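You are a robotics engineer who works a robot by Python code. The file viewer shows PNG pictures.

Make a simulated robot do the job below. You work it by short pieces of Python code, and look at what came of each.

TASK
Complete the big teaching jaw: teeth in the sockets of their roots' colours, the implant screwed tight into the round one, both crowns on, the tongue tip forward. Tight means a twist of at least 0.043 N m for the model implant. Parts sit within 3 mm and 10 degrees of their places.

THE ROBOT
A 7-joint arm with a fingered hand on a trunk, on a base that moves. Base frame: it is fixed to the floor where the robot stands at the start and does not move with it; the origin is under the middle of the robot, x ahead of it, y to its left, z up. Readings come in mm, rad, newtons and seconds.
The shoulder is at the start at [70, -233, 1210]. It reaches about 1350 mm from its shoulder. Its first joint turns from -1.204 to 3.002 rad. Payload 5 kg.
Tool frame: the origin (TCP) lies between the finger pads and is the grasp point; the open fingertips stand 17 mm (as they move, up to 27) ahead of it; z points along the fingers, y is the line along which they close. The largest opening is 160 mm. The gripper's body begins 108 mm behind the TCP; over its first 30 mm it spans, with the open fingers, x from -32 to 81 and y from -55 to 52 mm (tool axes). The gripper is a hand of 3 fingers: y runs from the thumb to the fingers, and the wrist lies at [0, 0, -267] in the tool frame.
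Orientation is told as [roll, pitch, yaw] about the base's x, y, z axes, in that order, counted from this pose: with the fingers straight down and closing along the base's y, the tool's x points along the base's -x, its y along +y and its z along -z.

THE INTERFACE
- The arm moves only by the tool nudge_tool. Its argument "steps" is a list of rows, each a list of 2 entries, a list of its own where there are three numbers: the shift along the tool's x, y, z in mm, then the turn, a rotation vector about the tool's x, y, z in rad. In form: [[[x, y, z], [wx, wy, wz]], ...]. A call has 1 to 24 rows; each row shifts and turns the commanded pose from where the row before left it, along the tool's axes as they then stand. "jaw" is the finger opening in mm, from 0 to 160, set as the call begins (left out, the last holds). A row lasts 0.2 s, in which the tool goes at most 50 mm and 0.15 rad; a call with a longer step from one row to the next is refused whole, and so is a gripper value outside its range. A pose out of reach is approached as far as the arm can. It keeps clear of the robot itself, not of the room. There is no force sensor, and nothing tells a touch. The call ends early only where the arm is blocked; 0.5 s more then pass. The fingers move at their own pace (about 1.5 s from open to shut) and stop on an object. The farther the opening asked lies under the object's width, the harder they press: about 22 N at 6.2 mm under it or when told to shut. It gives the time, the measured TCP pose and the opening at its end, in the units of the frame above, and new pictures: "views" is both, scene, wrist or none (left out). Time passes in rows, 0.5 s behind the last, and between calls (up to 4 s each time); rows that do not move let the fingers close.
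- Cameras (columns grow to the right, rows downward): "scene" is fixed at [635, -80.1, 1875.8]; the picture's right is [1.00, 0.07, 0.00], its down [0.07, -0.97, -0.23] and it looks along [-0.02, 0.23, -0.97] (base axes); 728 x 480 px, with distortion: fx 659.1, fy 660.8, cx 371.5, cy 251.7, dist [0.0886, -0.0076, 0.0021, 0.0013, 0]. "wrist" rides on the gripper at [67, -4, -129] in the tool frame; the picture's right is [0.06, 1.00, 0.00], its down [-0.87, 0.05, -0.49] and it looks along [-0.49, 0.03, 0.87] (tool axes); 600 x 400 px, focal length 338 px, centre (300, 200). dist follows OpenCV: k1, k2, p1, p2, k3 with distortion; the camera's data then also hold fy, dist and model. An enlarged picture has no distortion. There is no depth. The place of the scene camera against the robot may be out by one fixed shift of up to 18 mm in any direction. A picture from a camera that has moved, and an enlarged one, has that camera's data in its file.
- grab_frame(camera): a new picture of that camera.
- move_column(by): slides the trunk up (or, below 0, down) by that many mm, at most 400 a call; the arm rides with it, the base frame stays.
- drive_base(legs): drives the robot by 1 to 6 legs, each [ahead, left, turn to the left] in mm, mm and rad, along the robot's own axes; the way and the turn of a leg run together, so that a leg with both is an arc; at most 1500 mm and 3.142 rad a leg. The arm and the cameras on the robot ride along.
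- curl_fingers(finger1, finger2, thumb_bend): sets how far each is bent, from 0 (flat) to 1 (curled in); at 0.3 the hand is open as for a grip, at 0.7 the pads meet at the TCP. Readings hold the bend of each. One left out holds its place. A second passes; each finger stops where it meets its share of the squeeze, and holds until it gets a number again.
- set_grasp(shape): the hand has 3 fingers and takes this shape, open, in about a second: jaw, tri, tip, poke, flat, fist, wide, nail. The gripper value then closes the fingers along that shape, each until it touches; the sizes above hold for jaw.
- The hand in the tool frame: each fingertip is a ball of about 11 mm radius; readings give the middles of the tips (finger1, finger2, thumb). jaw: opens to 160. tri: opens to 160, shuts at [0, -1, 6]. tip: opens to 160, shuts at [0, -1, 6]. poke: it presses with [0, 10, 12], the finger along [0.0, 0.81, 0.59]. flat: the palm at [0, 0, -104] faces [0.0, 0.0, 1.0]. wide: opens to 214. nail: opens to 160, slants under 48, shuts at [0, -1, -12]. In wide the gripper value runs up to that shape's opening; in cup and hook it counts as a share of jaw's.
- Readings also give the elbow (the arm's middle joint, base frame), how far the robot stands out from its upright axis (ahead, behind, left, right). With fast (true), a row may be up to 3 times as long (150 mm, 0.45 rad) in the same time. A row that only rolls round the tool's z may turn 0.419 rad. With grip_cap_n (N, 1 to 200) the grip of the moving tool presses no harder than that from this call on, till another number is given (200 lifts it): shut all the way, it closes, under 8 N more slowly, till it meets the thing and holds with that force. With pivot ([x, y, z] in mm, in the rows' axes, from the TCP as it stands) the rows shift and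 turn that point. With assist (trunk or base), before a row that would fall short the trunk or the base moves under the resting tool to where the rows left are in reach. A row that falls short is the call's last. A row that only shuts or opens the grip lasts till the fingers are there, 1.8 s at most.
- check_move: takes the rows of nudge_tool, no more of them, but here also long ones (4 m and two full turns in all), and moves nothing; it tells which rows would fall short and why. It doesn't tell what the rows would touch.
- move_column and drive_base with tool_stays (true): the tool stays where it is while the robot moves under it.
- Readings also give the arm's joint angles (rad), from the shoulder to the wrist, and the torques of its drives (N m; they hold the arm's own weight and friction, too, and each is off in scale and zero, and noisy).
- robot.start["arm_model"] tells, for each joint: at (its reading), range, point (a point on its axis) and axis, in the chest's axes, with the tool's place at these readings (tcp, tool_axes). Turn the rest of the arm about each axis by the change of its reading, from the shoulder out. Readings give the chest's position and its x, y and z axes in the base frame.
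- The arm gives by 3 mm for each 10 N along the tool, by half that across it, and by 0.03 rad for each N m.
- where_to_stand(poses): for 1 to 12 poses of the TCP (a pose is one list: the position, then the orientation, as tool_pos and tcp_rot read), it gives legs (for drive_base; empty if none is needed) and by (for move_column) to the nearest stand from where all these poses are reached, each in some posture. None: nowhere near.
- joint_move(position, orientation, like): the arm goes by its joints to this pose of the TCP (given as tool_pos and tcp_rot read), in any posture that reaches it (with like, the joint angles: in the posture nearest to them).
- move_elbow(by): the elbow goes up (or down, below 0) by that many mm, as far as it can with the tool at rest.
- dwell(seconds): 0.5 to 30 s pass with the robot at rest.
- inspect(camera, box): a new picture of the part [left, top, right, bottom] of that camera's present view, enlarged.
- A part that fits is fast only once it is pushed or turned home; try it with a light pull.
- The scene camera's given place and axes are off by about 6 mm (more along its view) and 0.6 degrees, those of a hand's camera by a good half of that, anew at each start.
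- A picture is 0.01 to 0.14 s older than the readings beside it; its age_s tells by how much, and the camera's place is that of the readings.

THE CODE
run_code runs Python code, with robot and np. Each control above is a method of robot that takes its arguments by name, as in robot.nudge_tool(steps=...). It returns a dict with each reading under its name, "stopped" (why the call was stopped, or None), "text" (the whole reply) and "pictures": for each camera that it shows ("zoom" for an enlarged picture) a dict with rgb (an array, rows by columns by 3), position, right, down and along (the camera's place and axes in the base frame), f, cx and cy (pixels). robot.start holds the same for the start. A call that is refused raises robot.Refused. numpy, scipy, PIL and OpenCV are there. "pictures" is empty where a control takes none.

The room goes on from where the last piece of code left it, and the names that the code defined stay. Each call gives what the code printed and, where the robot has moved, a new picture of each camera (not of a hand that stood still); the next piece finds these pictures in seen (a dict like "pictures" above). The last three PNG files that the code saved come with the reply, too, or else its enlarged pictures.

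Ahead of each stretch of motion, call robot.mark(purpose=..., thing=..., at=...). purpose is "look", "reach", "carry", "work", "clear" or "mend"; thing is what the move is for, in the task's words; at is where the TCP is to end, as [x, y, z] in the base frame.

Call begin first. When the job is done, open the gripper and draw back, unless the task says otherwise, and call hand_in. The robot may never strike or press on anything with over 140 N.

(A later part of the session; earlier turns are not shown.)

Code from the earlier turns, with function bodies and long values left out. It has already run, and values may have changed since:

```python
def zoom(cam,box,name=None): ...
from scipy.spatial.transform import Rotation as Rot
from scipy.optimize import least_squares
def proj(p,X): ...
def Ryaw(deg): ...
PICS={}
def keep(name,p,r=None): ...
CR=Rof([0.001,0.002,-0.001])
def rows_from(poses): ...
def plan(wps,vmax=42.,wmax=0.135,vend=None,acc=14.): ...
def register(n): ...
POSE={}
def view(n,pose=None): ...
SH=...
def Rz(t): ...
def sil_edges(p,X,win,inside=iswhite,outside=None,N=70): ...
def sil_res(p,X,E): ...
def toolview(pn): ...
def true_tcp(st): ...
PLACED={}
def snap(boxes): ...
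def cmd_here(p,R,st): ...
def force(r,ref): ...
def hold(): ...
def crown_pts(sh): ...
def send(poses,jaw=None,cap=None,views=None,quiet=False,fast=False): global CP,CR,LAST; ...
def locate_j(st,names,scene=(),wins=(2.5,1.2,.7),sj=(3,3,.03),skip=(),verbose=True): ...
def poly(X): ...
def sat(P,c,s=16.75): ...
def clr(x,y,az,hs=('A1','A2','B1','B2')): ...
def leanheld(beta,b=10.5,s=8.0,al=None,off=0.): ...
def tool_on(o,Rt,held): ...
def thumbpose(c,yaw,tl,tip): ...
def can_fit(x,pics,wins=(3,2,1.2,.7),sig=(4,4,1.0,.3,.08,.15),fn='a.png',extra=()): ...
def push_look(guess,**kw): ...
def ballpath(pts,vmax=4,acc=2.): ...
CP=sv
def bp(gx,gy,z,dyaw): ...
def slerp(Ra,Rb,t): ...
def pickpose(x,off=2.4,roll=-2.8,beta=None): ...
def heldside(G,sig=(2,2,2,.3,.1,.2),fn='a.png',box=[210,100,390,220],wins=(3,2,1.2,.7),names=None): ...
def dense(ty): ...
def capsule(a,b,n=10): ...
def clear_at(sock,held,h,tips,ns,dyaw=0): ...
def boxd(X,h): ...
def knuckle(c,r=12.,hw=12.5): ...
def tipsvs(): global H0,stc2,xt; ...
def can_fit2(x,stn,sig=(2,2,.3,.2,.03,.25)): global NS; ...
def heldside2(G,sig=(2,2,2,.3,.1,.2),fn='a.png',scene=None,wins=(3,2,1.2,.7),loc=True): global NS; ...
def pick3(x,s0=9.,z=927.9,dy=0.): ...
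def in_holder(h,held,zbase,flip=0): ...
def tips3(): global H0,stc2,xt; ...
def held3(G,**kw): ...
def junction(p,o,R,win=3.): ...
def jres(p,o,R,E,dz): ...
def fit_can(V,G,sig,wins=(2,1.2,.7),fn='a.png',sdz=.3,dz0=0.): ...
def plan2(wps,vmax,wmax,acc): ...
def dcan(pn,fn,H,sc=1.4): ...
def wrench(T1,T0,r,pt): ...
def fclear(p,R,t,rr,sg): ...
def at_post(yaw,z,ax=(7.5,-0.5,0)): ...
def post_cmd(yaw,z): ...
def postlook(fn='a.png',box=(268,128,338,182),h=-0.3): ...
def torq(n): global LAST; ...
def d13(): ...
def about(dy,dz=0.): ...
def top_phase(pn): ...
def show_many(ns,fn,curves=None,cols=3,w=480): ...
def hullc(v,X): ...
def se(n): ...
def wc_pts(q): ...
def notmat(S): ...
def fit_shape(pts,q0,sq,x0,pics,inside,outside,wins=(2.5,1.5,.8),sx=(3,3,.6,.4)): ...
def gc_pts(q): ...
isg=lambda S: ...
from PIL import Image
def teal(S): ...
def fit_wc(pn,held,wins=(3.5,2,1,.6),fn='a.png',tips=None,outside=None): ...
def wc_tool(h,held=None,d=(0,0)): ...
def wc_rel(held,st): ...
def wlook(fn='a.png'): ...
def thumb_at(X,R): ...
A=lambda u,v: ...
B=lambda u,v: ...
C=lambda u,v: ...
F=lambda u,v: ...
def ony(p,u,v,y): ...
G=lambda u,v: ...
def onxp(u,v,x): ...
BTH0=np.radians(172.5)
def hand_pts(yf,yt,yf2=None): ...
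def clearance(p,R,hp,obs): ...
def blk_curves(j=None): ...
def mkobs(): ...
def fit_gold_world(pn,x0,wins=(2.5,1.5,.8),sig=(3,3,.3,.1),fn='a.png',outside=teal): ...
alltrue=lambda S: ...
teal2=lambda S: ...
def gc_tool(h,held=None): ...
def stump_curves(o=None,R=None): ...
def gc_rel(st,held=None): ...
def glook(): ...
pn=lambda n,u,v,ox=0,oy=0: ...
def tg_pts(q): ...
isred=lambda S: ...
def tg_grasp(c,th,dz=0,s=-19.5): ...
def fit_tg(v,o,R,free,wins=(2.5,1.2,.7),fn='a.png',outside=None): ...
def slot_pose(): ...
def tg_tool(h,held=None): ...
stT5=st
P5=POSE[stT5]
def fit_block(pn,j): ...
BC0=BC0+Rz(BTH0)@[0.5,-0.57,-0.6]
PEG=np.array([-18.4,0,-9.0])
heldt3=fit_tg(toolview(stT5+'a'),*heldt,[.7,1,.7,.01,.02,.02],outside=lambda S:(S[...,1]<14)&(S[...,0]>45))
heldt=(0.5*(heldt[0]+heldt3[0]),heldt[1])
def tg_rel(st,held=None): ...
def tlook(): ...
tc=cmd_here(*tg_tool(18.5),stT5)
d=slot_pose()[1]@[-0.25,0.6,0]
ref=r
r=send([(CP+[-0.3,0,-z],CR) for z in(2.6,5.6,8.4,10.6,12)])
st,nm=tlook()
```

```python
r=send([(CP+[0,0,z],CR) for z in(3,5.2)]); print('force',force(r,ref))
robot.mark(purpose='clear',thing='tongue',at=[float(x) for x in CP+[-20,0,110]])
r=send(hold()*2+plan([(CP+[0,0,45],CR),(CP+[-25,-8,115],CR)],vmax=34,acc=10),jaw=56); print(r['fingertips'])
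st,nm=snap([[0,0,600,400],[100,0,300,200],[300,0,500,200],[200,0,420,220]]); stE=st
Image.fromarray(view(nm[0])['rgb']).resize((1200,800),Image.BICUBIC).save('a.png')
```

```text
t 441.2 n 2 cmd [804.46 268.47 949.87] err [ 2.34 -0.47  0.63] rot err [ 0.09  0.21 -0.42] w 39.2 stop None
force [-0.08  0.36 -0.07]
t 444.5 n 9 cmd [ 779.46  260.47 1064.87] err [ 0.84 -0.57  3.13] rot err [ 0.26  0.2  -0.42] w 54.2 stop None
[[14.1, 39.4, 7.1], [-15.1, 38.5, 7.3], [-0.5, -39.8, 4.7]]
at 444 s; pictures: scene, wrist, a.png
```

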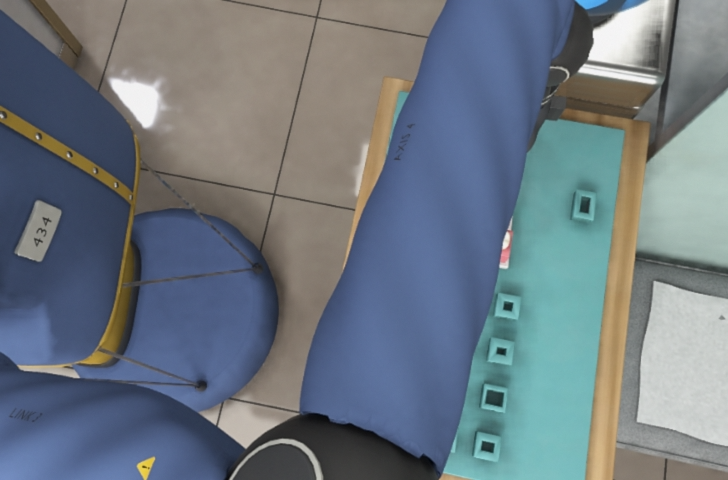

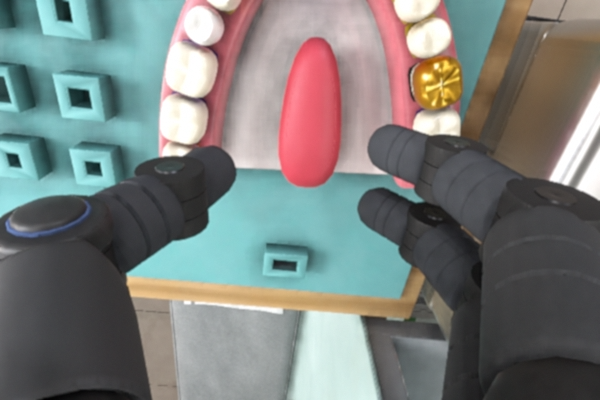

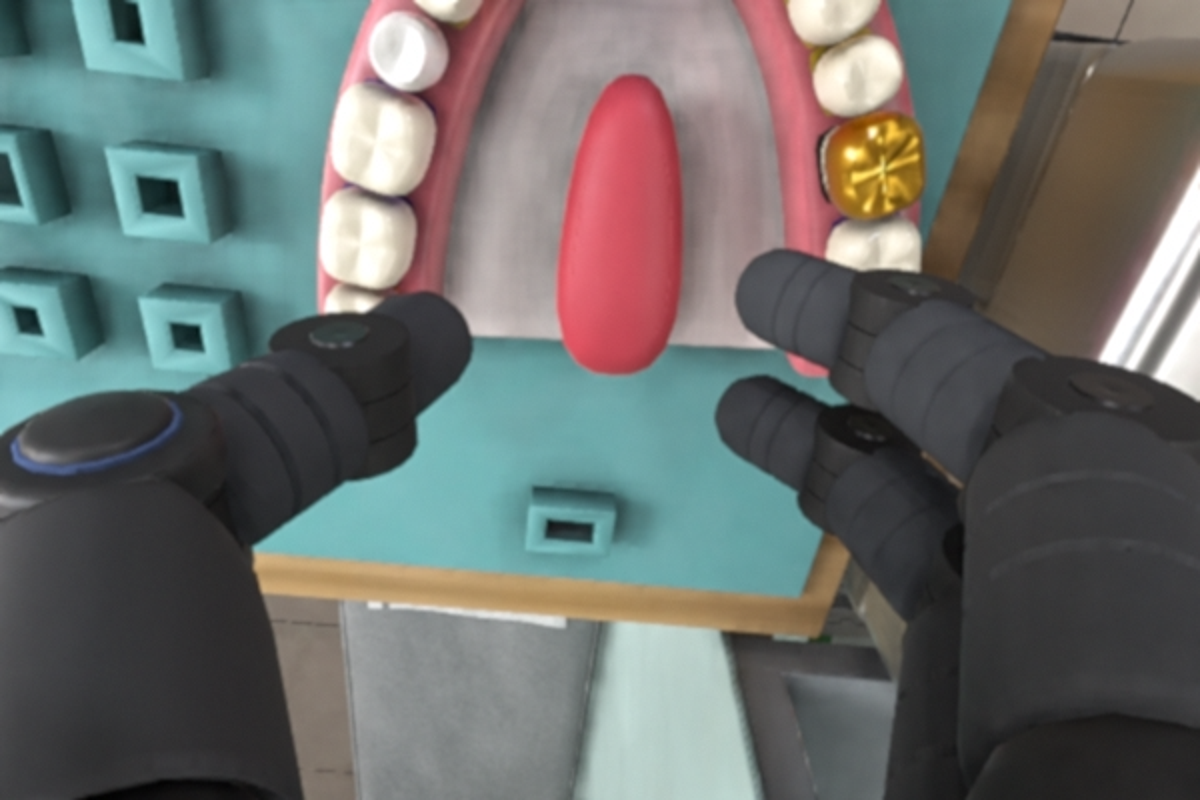

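```python
for k,b in zip('wxy',[[150,0,260,70],[380,0,490,120],[140,40,260,160]]): keep(st+k,zoom('wrist',b)); register(st+k)
tgt=(np.array([790,-90,1085.]),Ryaw(-4)); P=plan([tgt],vmax=46,acc=12); print(len(P))
chk=robot.check_move(steps=rows_from(P))['text']; print(chk[:200])
if chk.startswith('every row'):
    robot.mark(purpose='clear',thing='jaw',at=[float(x) for x in tgt[0]])
    r=send(P)
    keep('Szc',zoom('scene',[375,92,545,275])); register('Szc'); Image.fromarray(view('Szc')['rgb']).resize((1456,958),Image.BICUBIC).save('a.png')
```

```text
12
every row is in reach
fingertips at the last pose, as now bent (base frame): [[777.0, -51.0, 1079.0], [806.0, -54.0, 1079.0], [785.0, -131.0, 1081.0]]
t 447.4 n 12 cmd [ 790.  -90. 1085.] err [-0.9 -2.   1.7] rot err [ 0.11 -0.07 -0.47] w 54.2 stop None
at 447 s; pictures: scene, wrist, a.png
```

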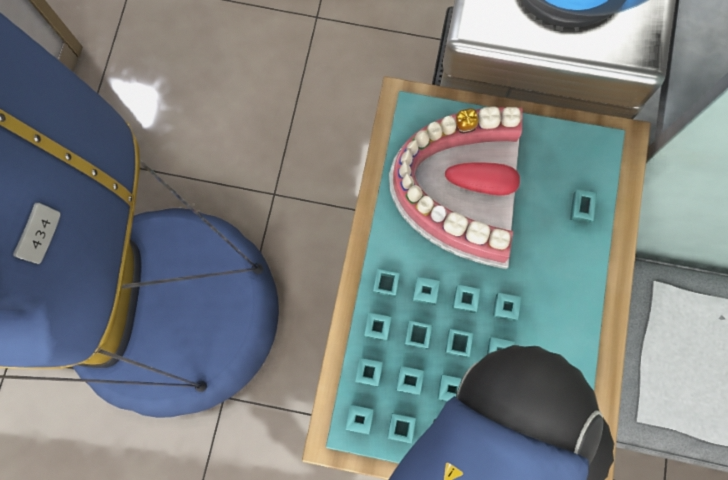

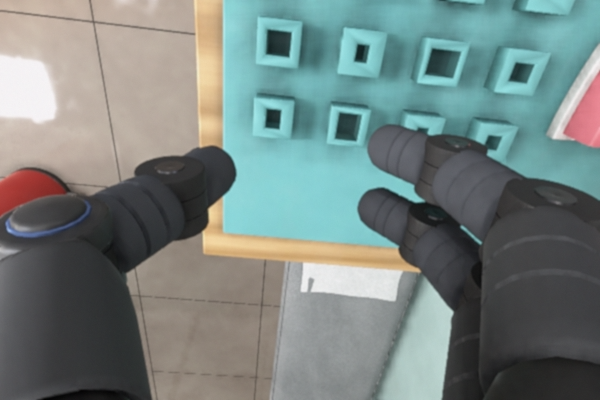

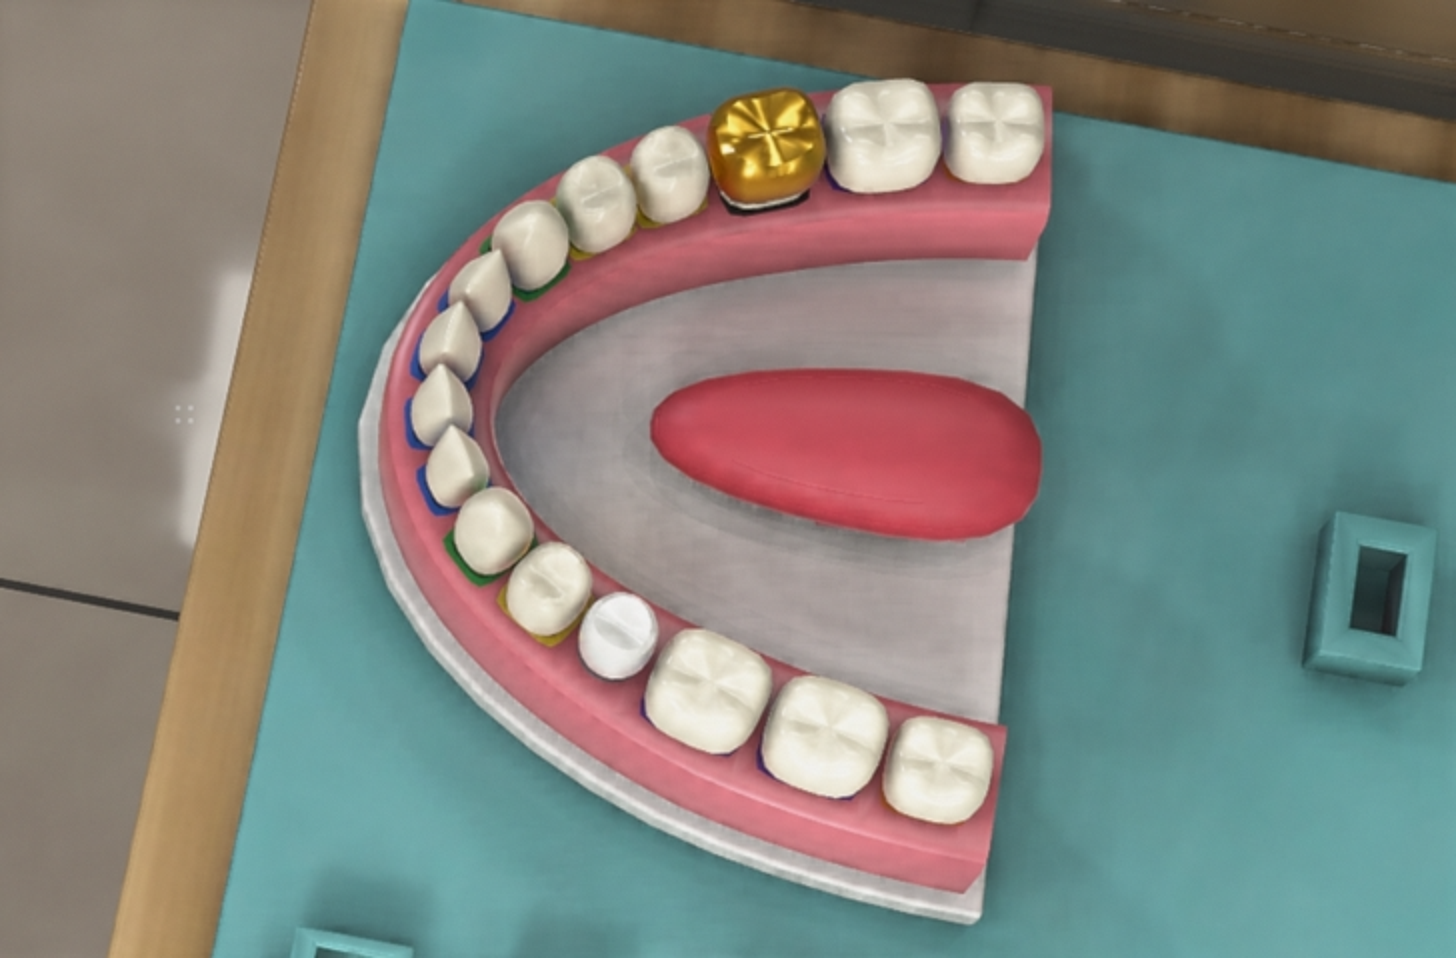

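```python
for n,b in[('Szd',[385,100,475,190]),('Sze',[440,98,530,158]),('Szf',[385,170,475,240]),('Szg',[440,195,530,265]),('Szh',[435,148,531,208])]: keep(n,zoom('scene',b)); register(n)
# each tooth's outline against its seated model, as a sideways shift in the picture plane
sh_={}
for n,vv in PLACED.items():
    if vv is None or n=='blk' or vv[0] not in SH: continue
    X=crown_pts(SH[vv[0]])@vv[2].T+vv[1]
    pn_=max(['Szd','Sze','Szf','Szg'],key=lambda k:-np.abs((proj(view(k),X.mean(0))[0]-[364,240])/[364,240]).max()); v=view(pn_); x=np.zeros(2)
    for win in(2.5,1.2,.7):
        E,mp=sil_edges(v,X+x[0]*v['right']+x[1]*v['down'],win,N=60)
        x=least_squares(lambda x:sil_res(v,X+x[0]*v['right']+x[1]*v['down'],E)*mp/.2,x,loss='cauchy').x
    sh_[n]=x
m_=np.median(list(sh_.values()),0); print('common shift',m_); print({n:(x-m_).round(1).tolist() for n,x in sh_.items()})
c,Q_=slot_pose(); v=view('Szh'); o0=c-Q_@PEG+m_[0]*v['right']+m_[1]*v['down']
print('tongue, scene:'); fit_tg(v,o0,Q_,[2,2,.3,.005,.005,.05],fn='b.png',outside=lambda S:S[...,1]<14)
locate_j(stE,[stE+'b',stE+'c',stE+'x',stE+'y'],sj=(.5,.5,.004),skip=['rnd','blk']); c,Q_=slot_pose()
print('tongue, wrist:'); fit_tg(view(stE+'d'),c-Q_@PEG,Q_,[2,2,2,.02,.05,.05],fn='c.png',outside=lambda S:S[...,1]<14)
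now=robot.grab_frame(camera='scene')['pictures']['scene']['rgb']; Image.fromarray(np.concatenate([PICS['S0']['rgb'],now],1)).save('a.png')
```

```text
common shift [ 0.11 -0.38]
{'or+': [0.1, 0.4], 'pu+': [0.2, 0.4], 'y2': [0.1, 0.2], 'y1': [0.3, 0.1], 'b1': [0.1, -0.0], 'b2': [0.1, -0.1], 'b3': [-0.2, 0.0], 'or-': [-0.1, -0.3], 'g+': [0.2, 0.0], 'pu2': [-0.1, -0.3], 'pu1': [-0.2, 0.2], 'y-': [-0.5, -0.1], 'b4': [-0.1, -0.4], 'g-': [-0.3, -0.2]}
tongue, scene:
change [ 0.54 -0.31  0.38] [-0.64 -0.06 -0.32] 139 89.9
W205 rims [] hold 39 teeth 9 med 0.16 
  jaw [-6.03 -1.41] 3.97 change [-0.03  0.03] -0.02 TCP [ 781.18  260.42 1067.48] true-cmd [ 1.72 -0.05  2.61]
tongue, wrist:
change [ 0.72 -0.32 -1.02] [ 1.27  1.73 -0.58] 140 43.9
at 447 s; pictures: b.png, c.png, a.png
```

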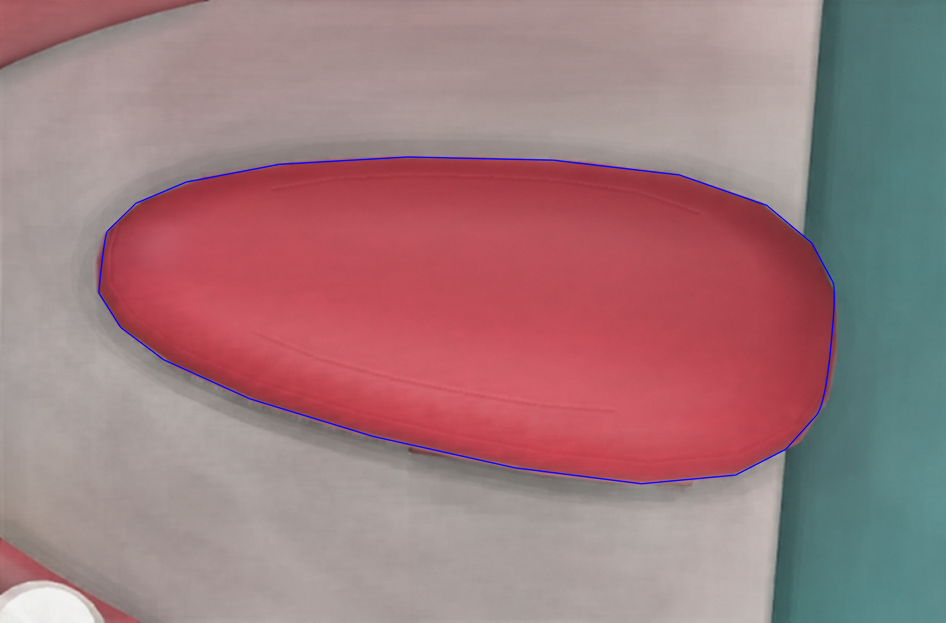

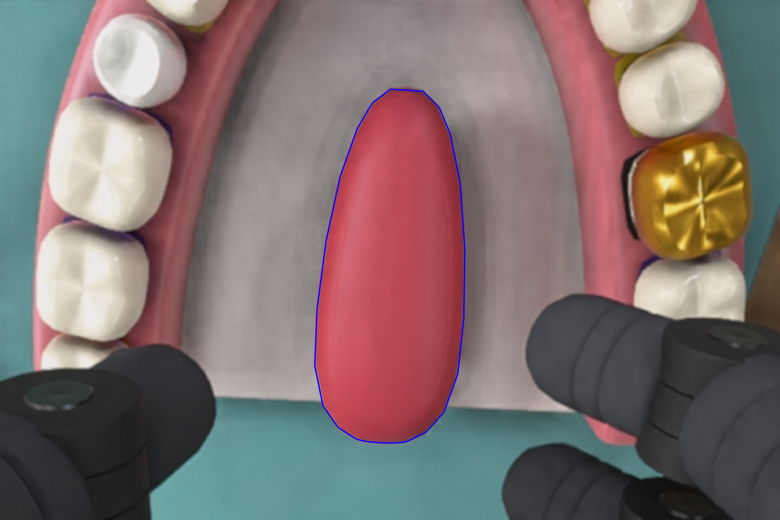

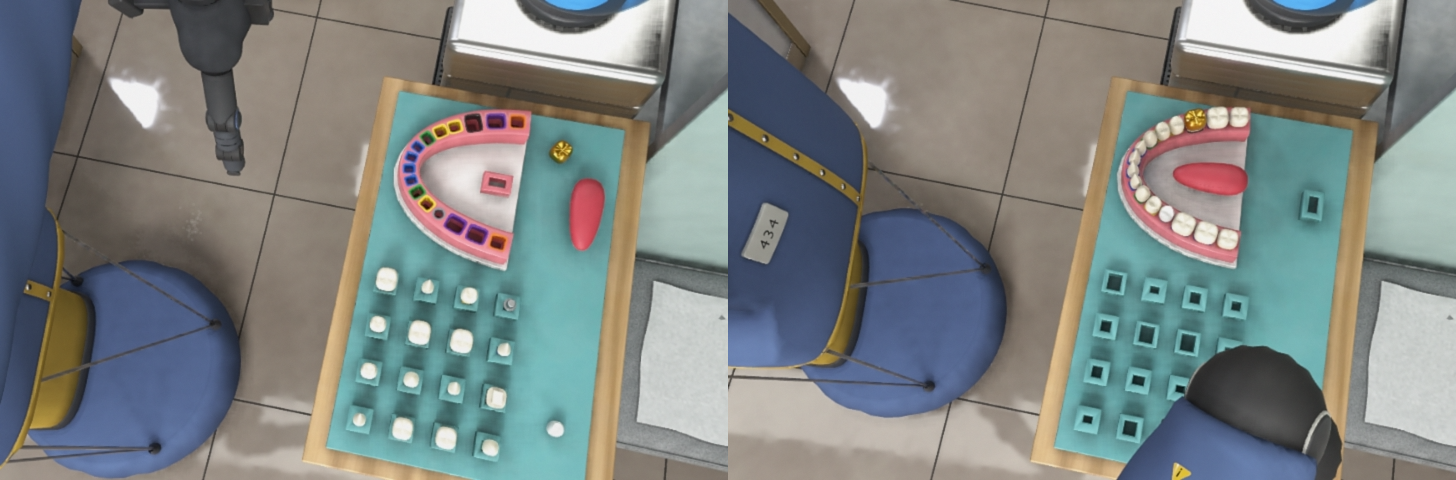

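Request:
hand_in()

```text
Handed in.
```

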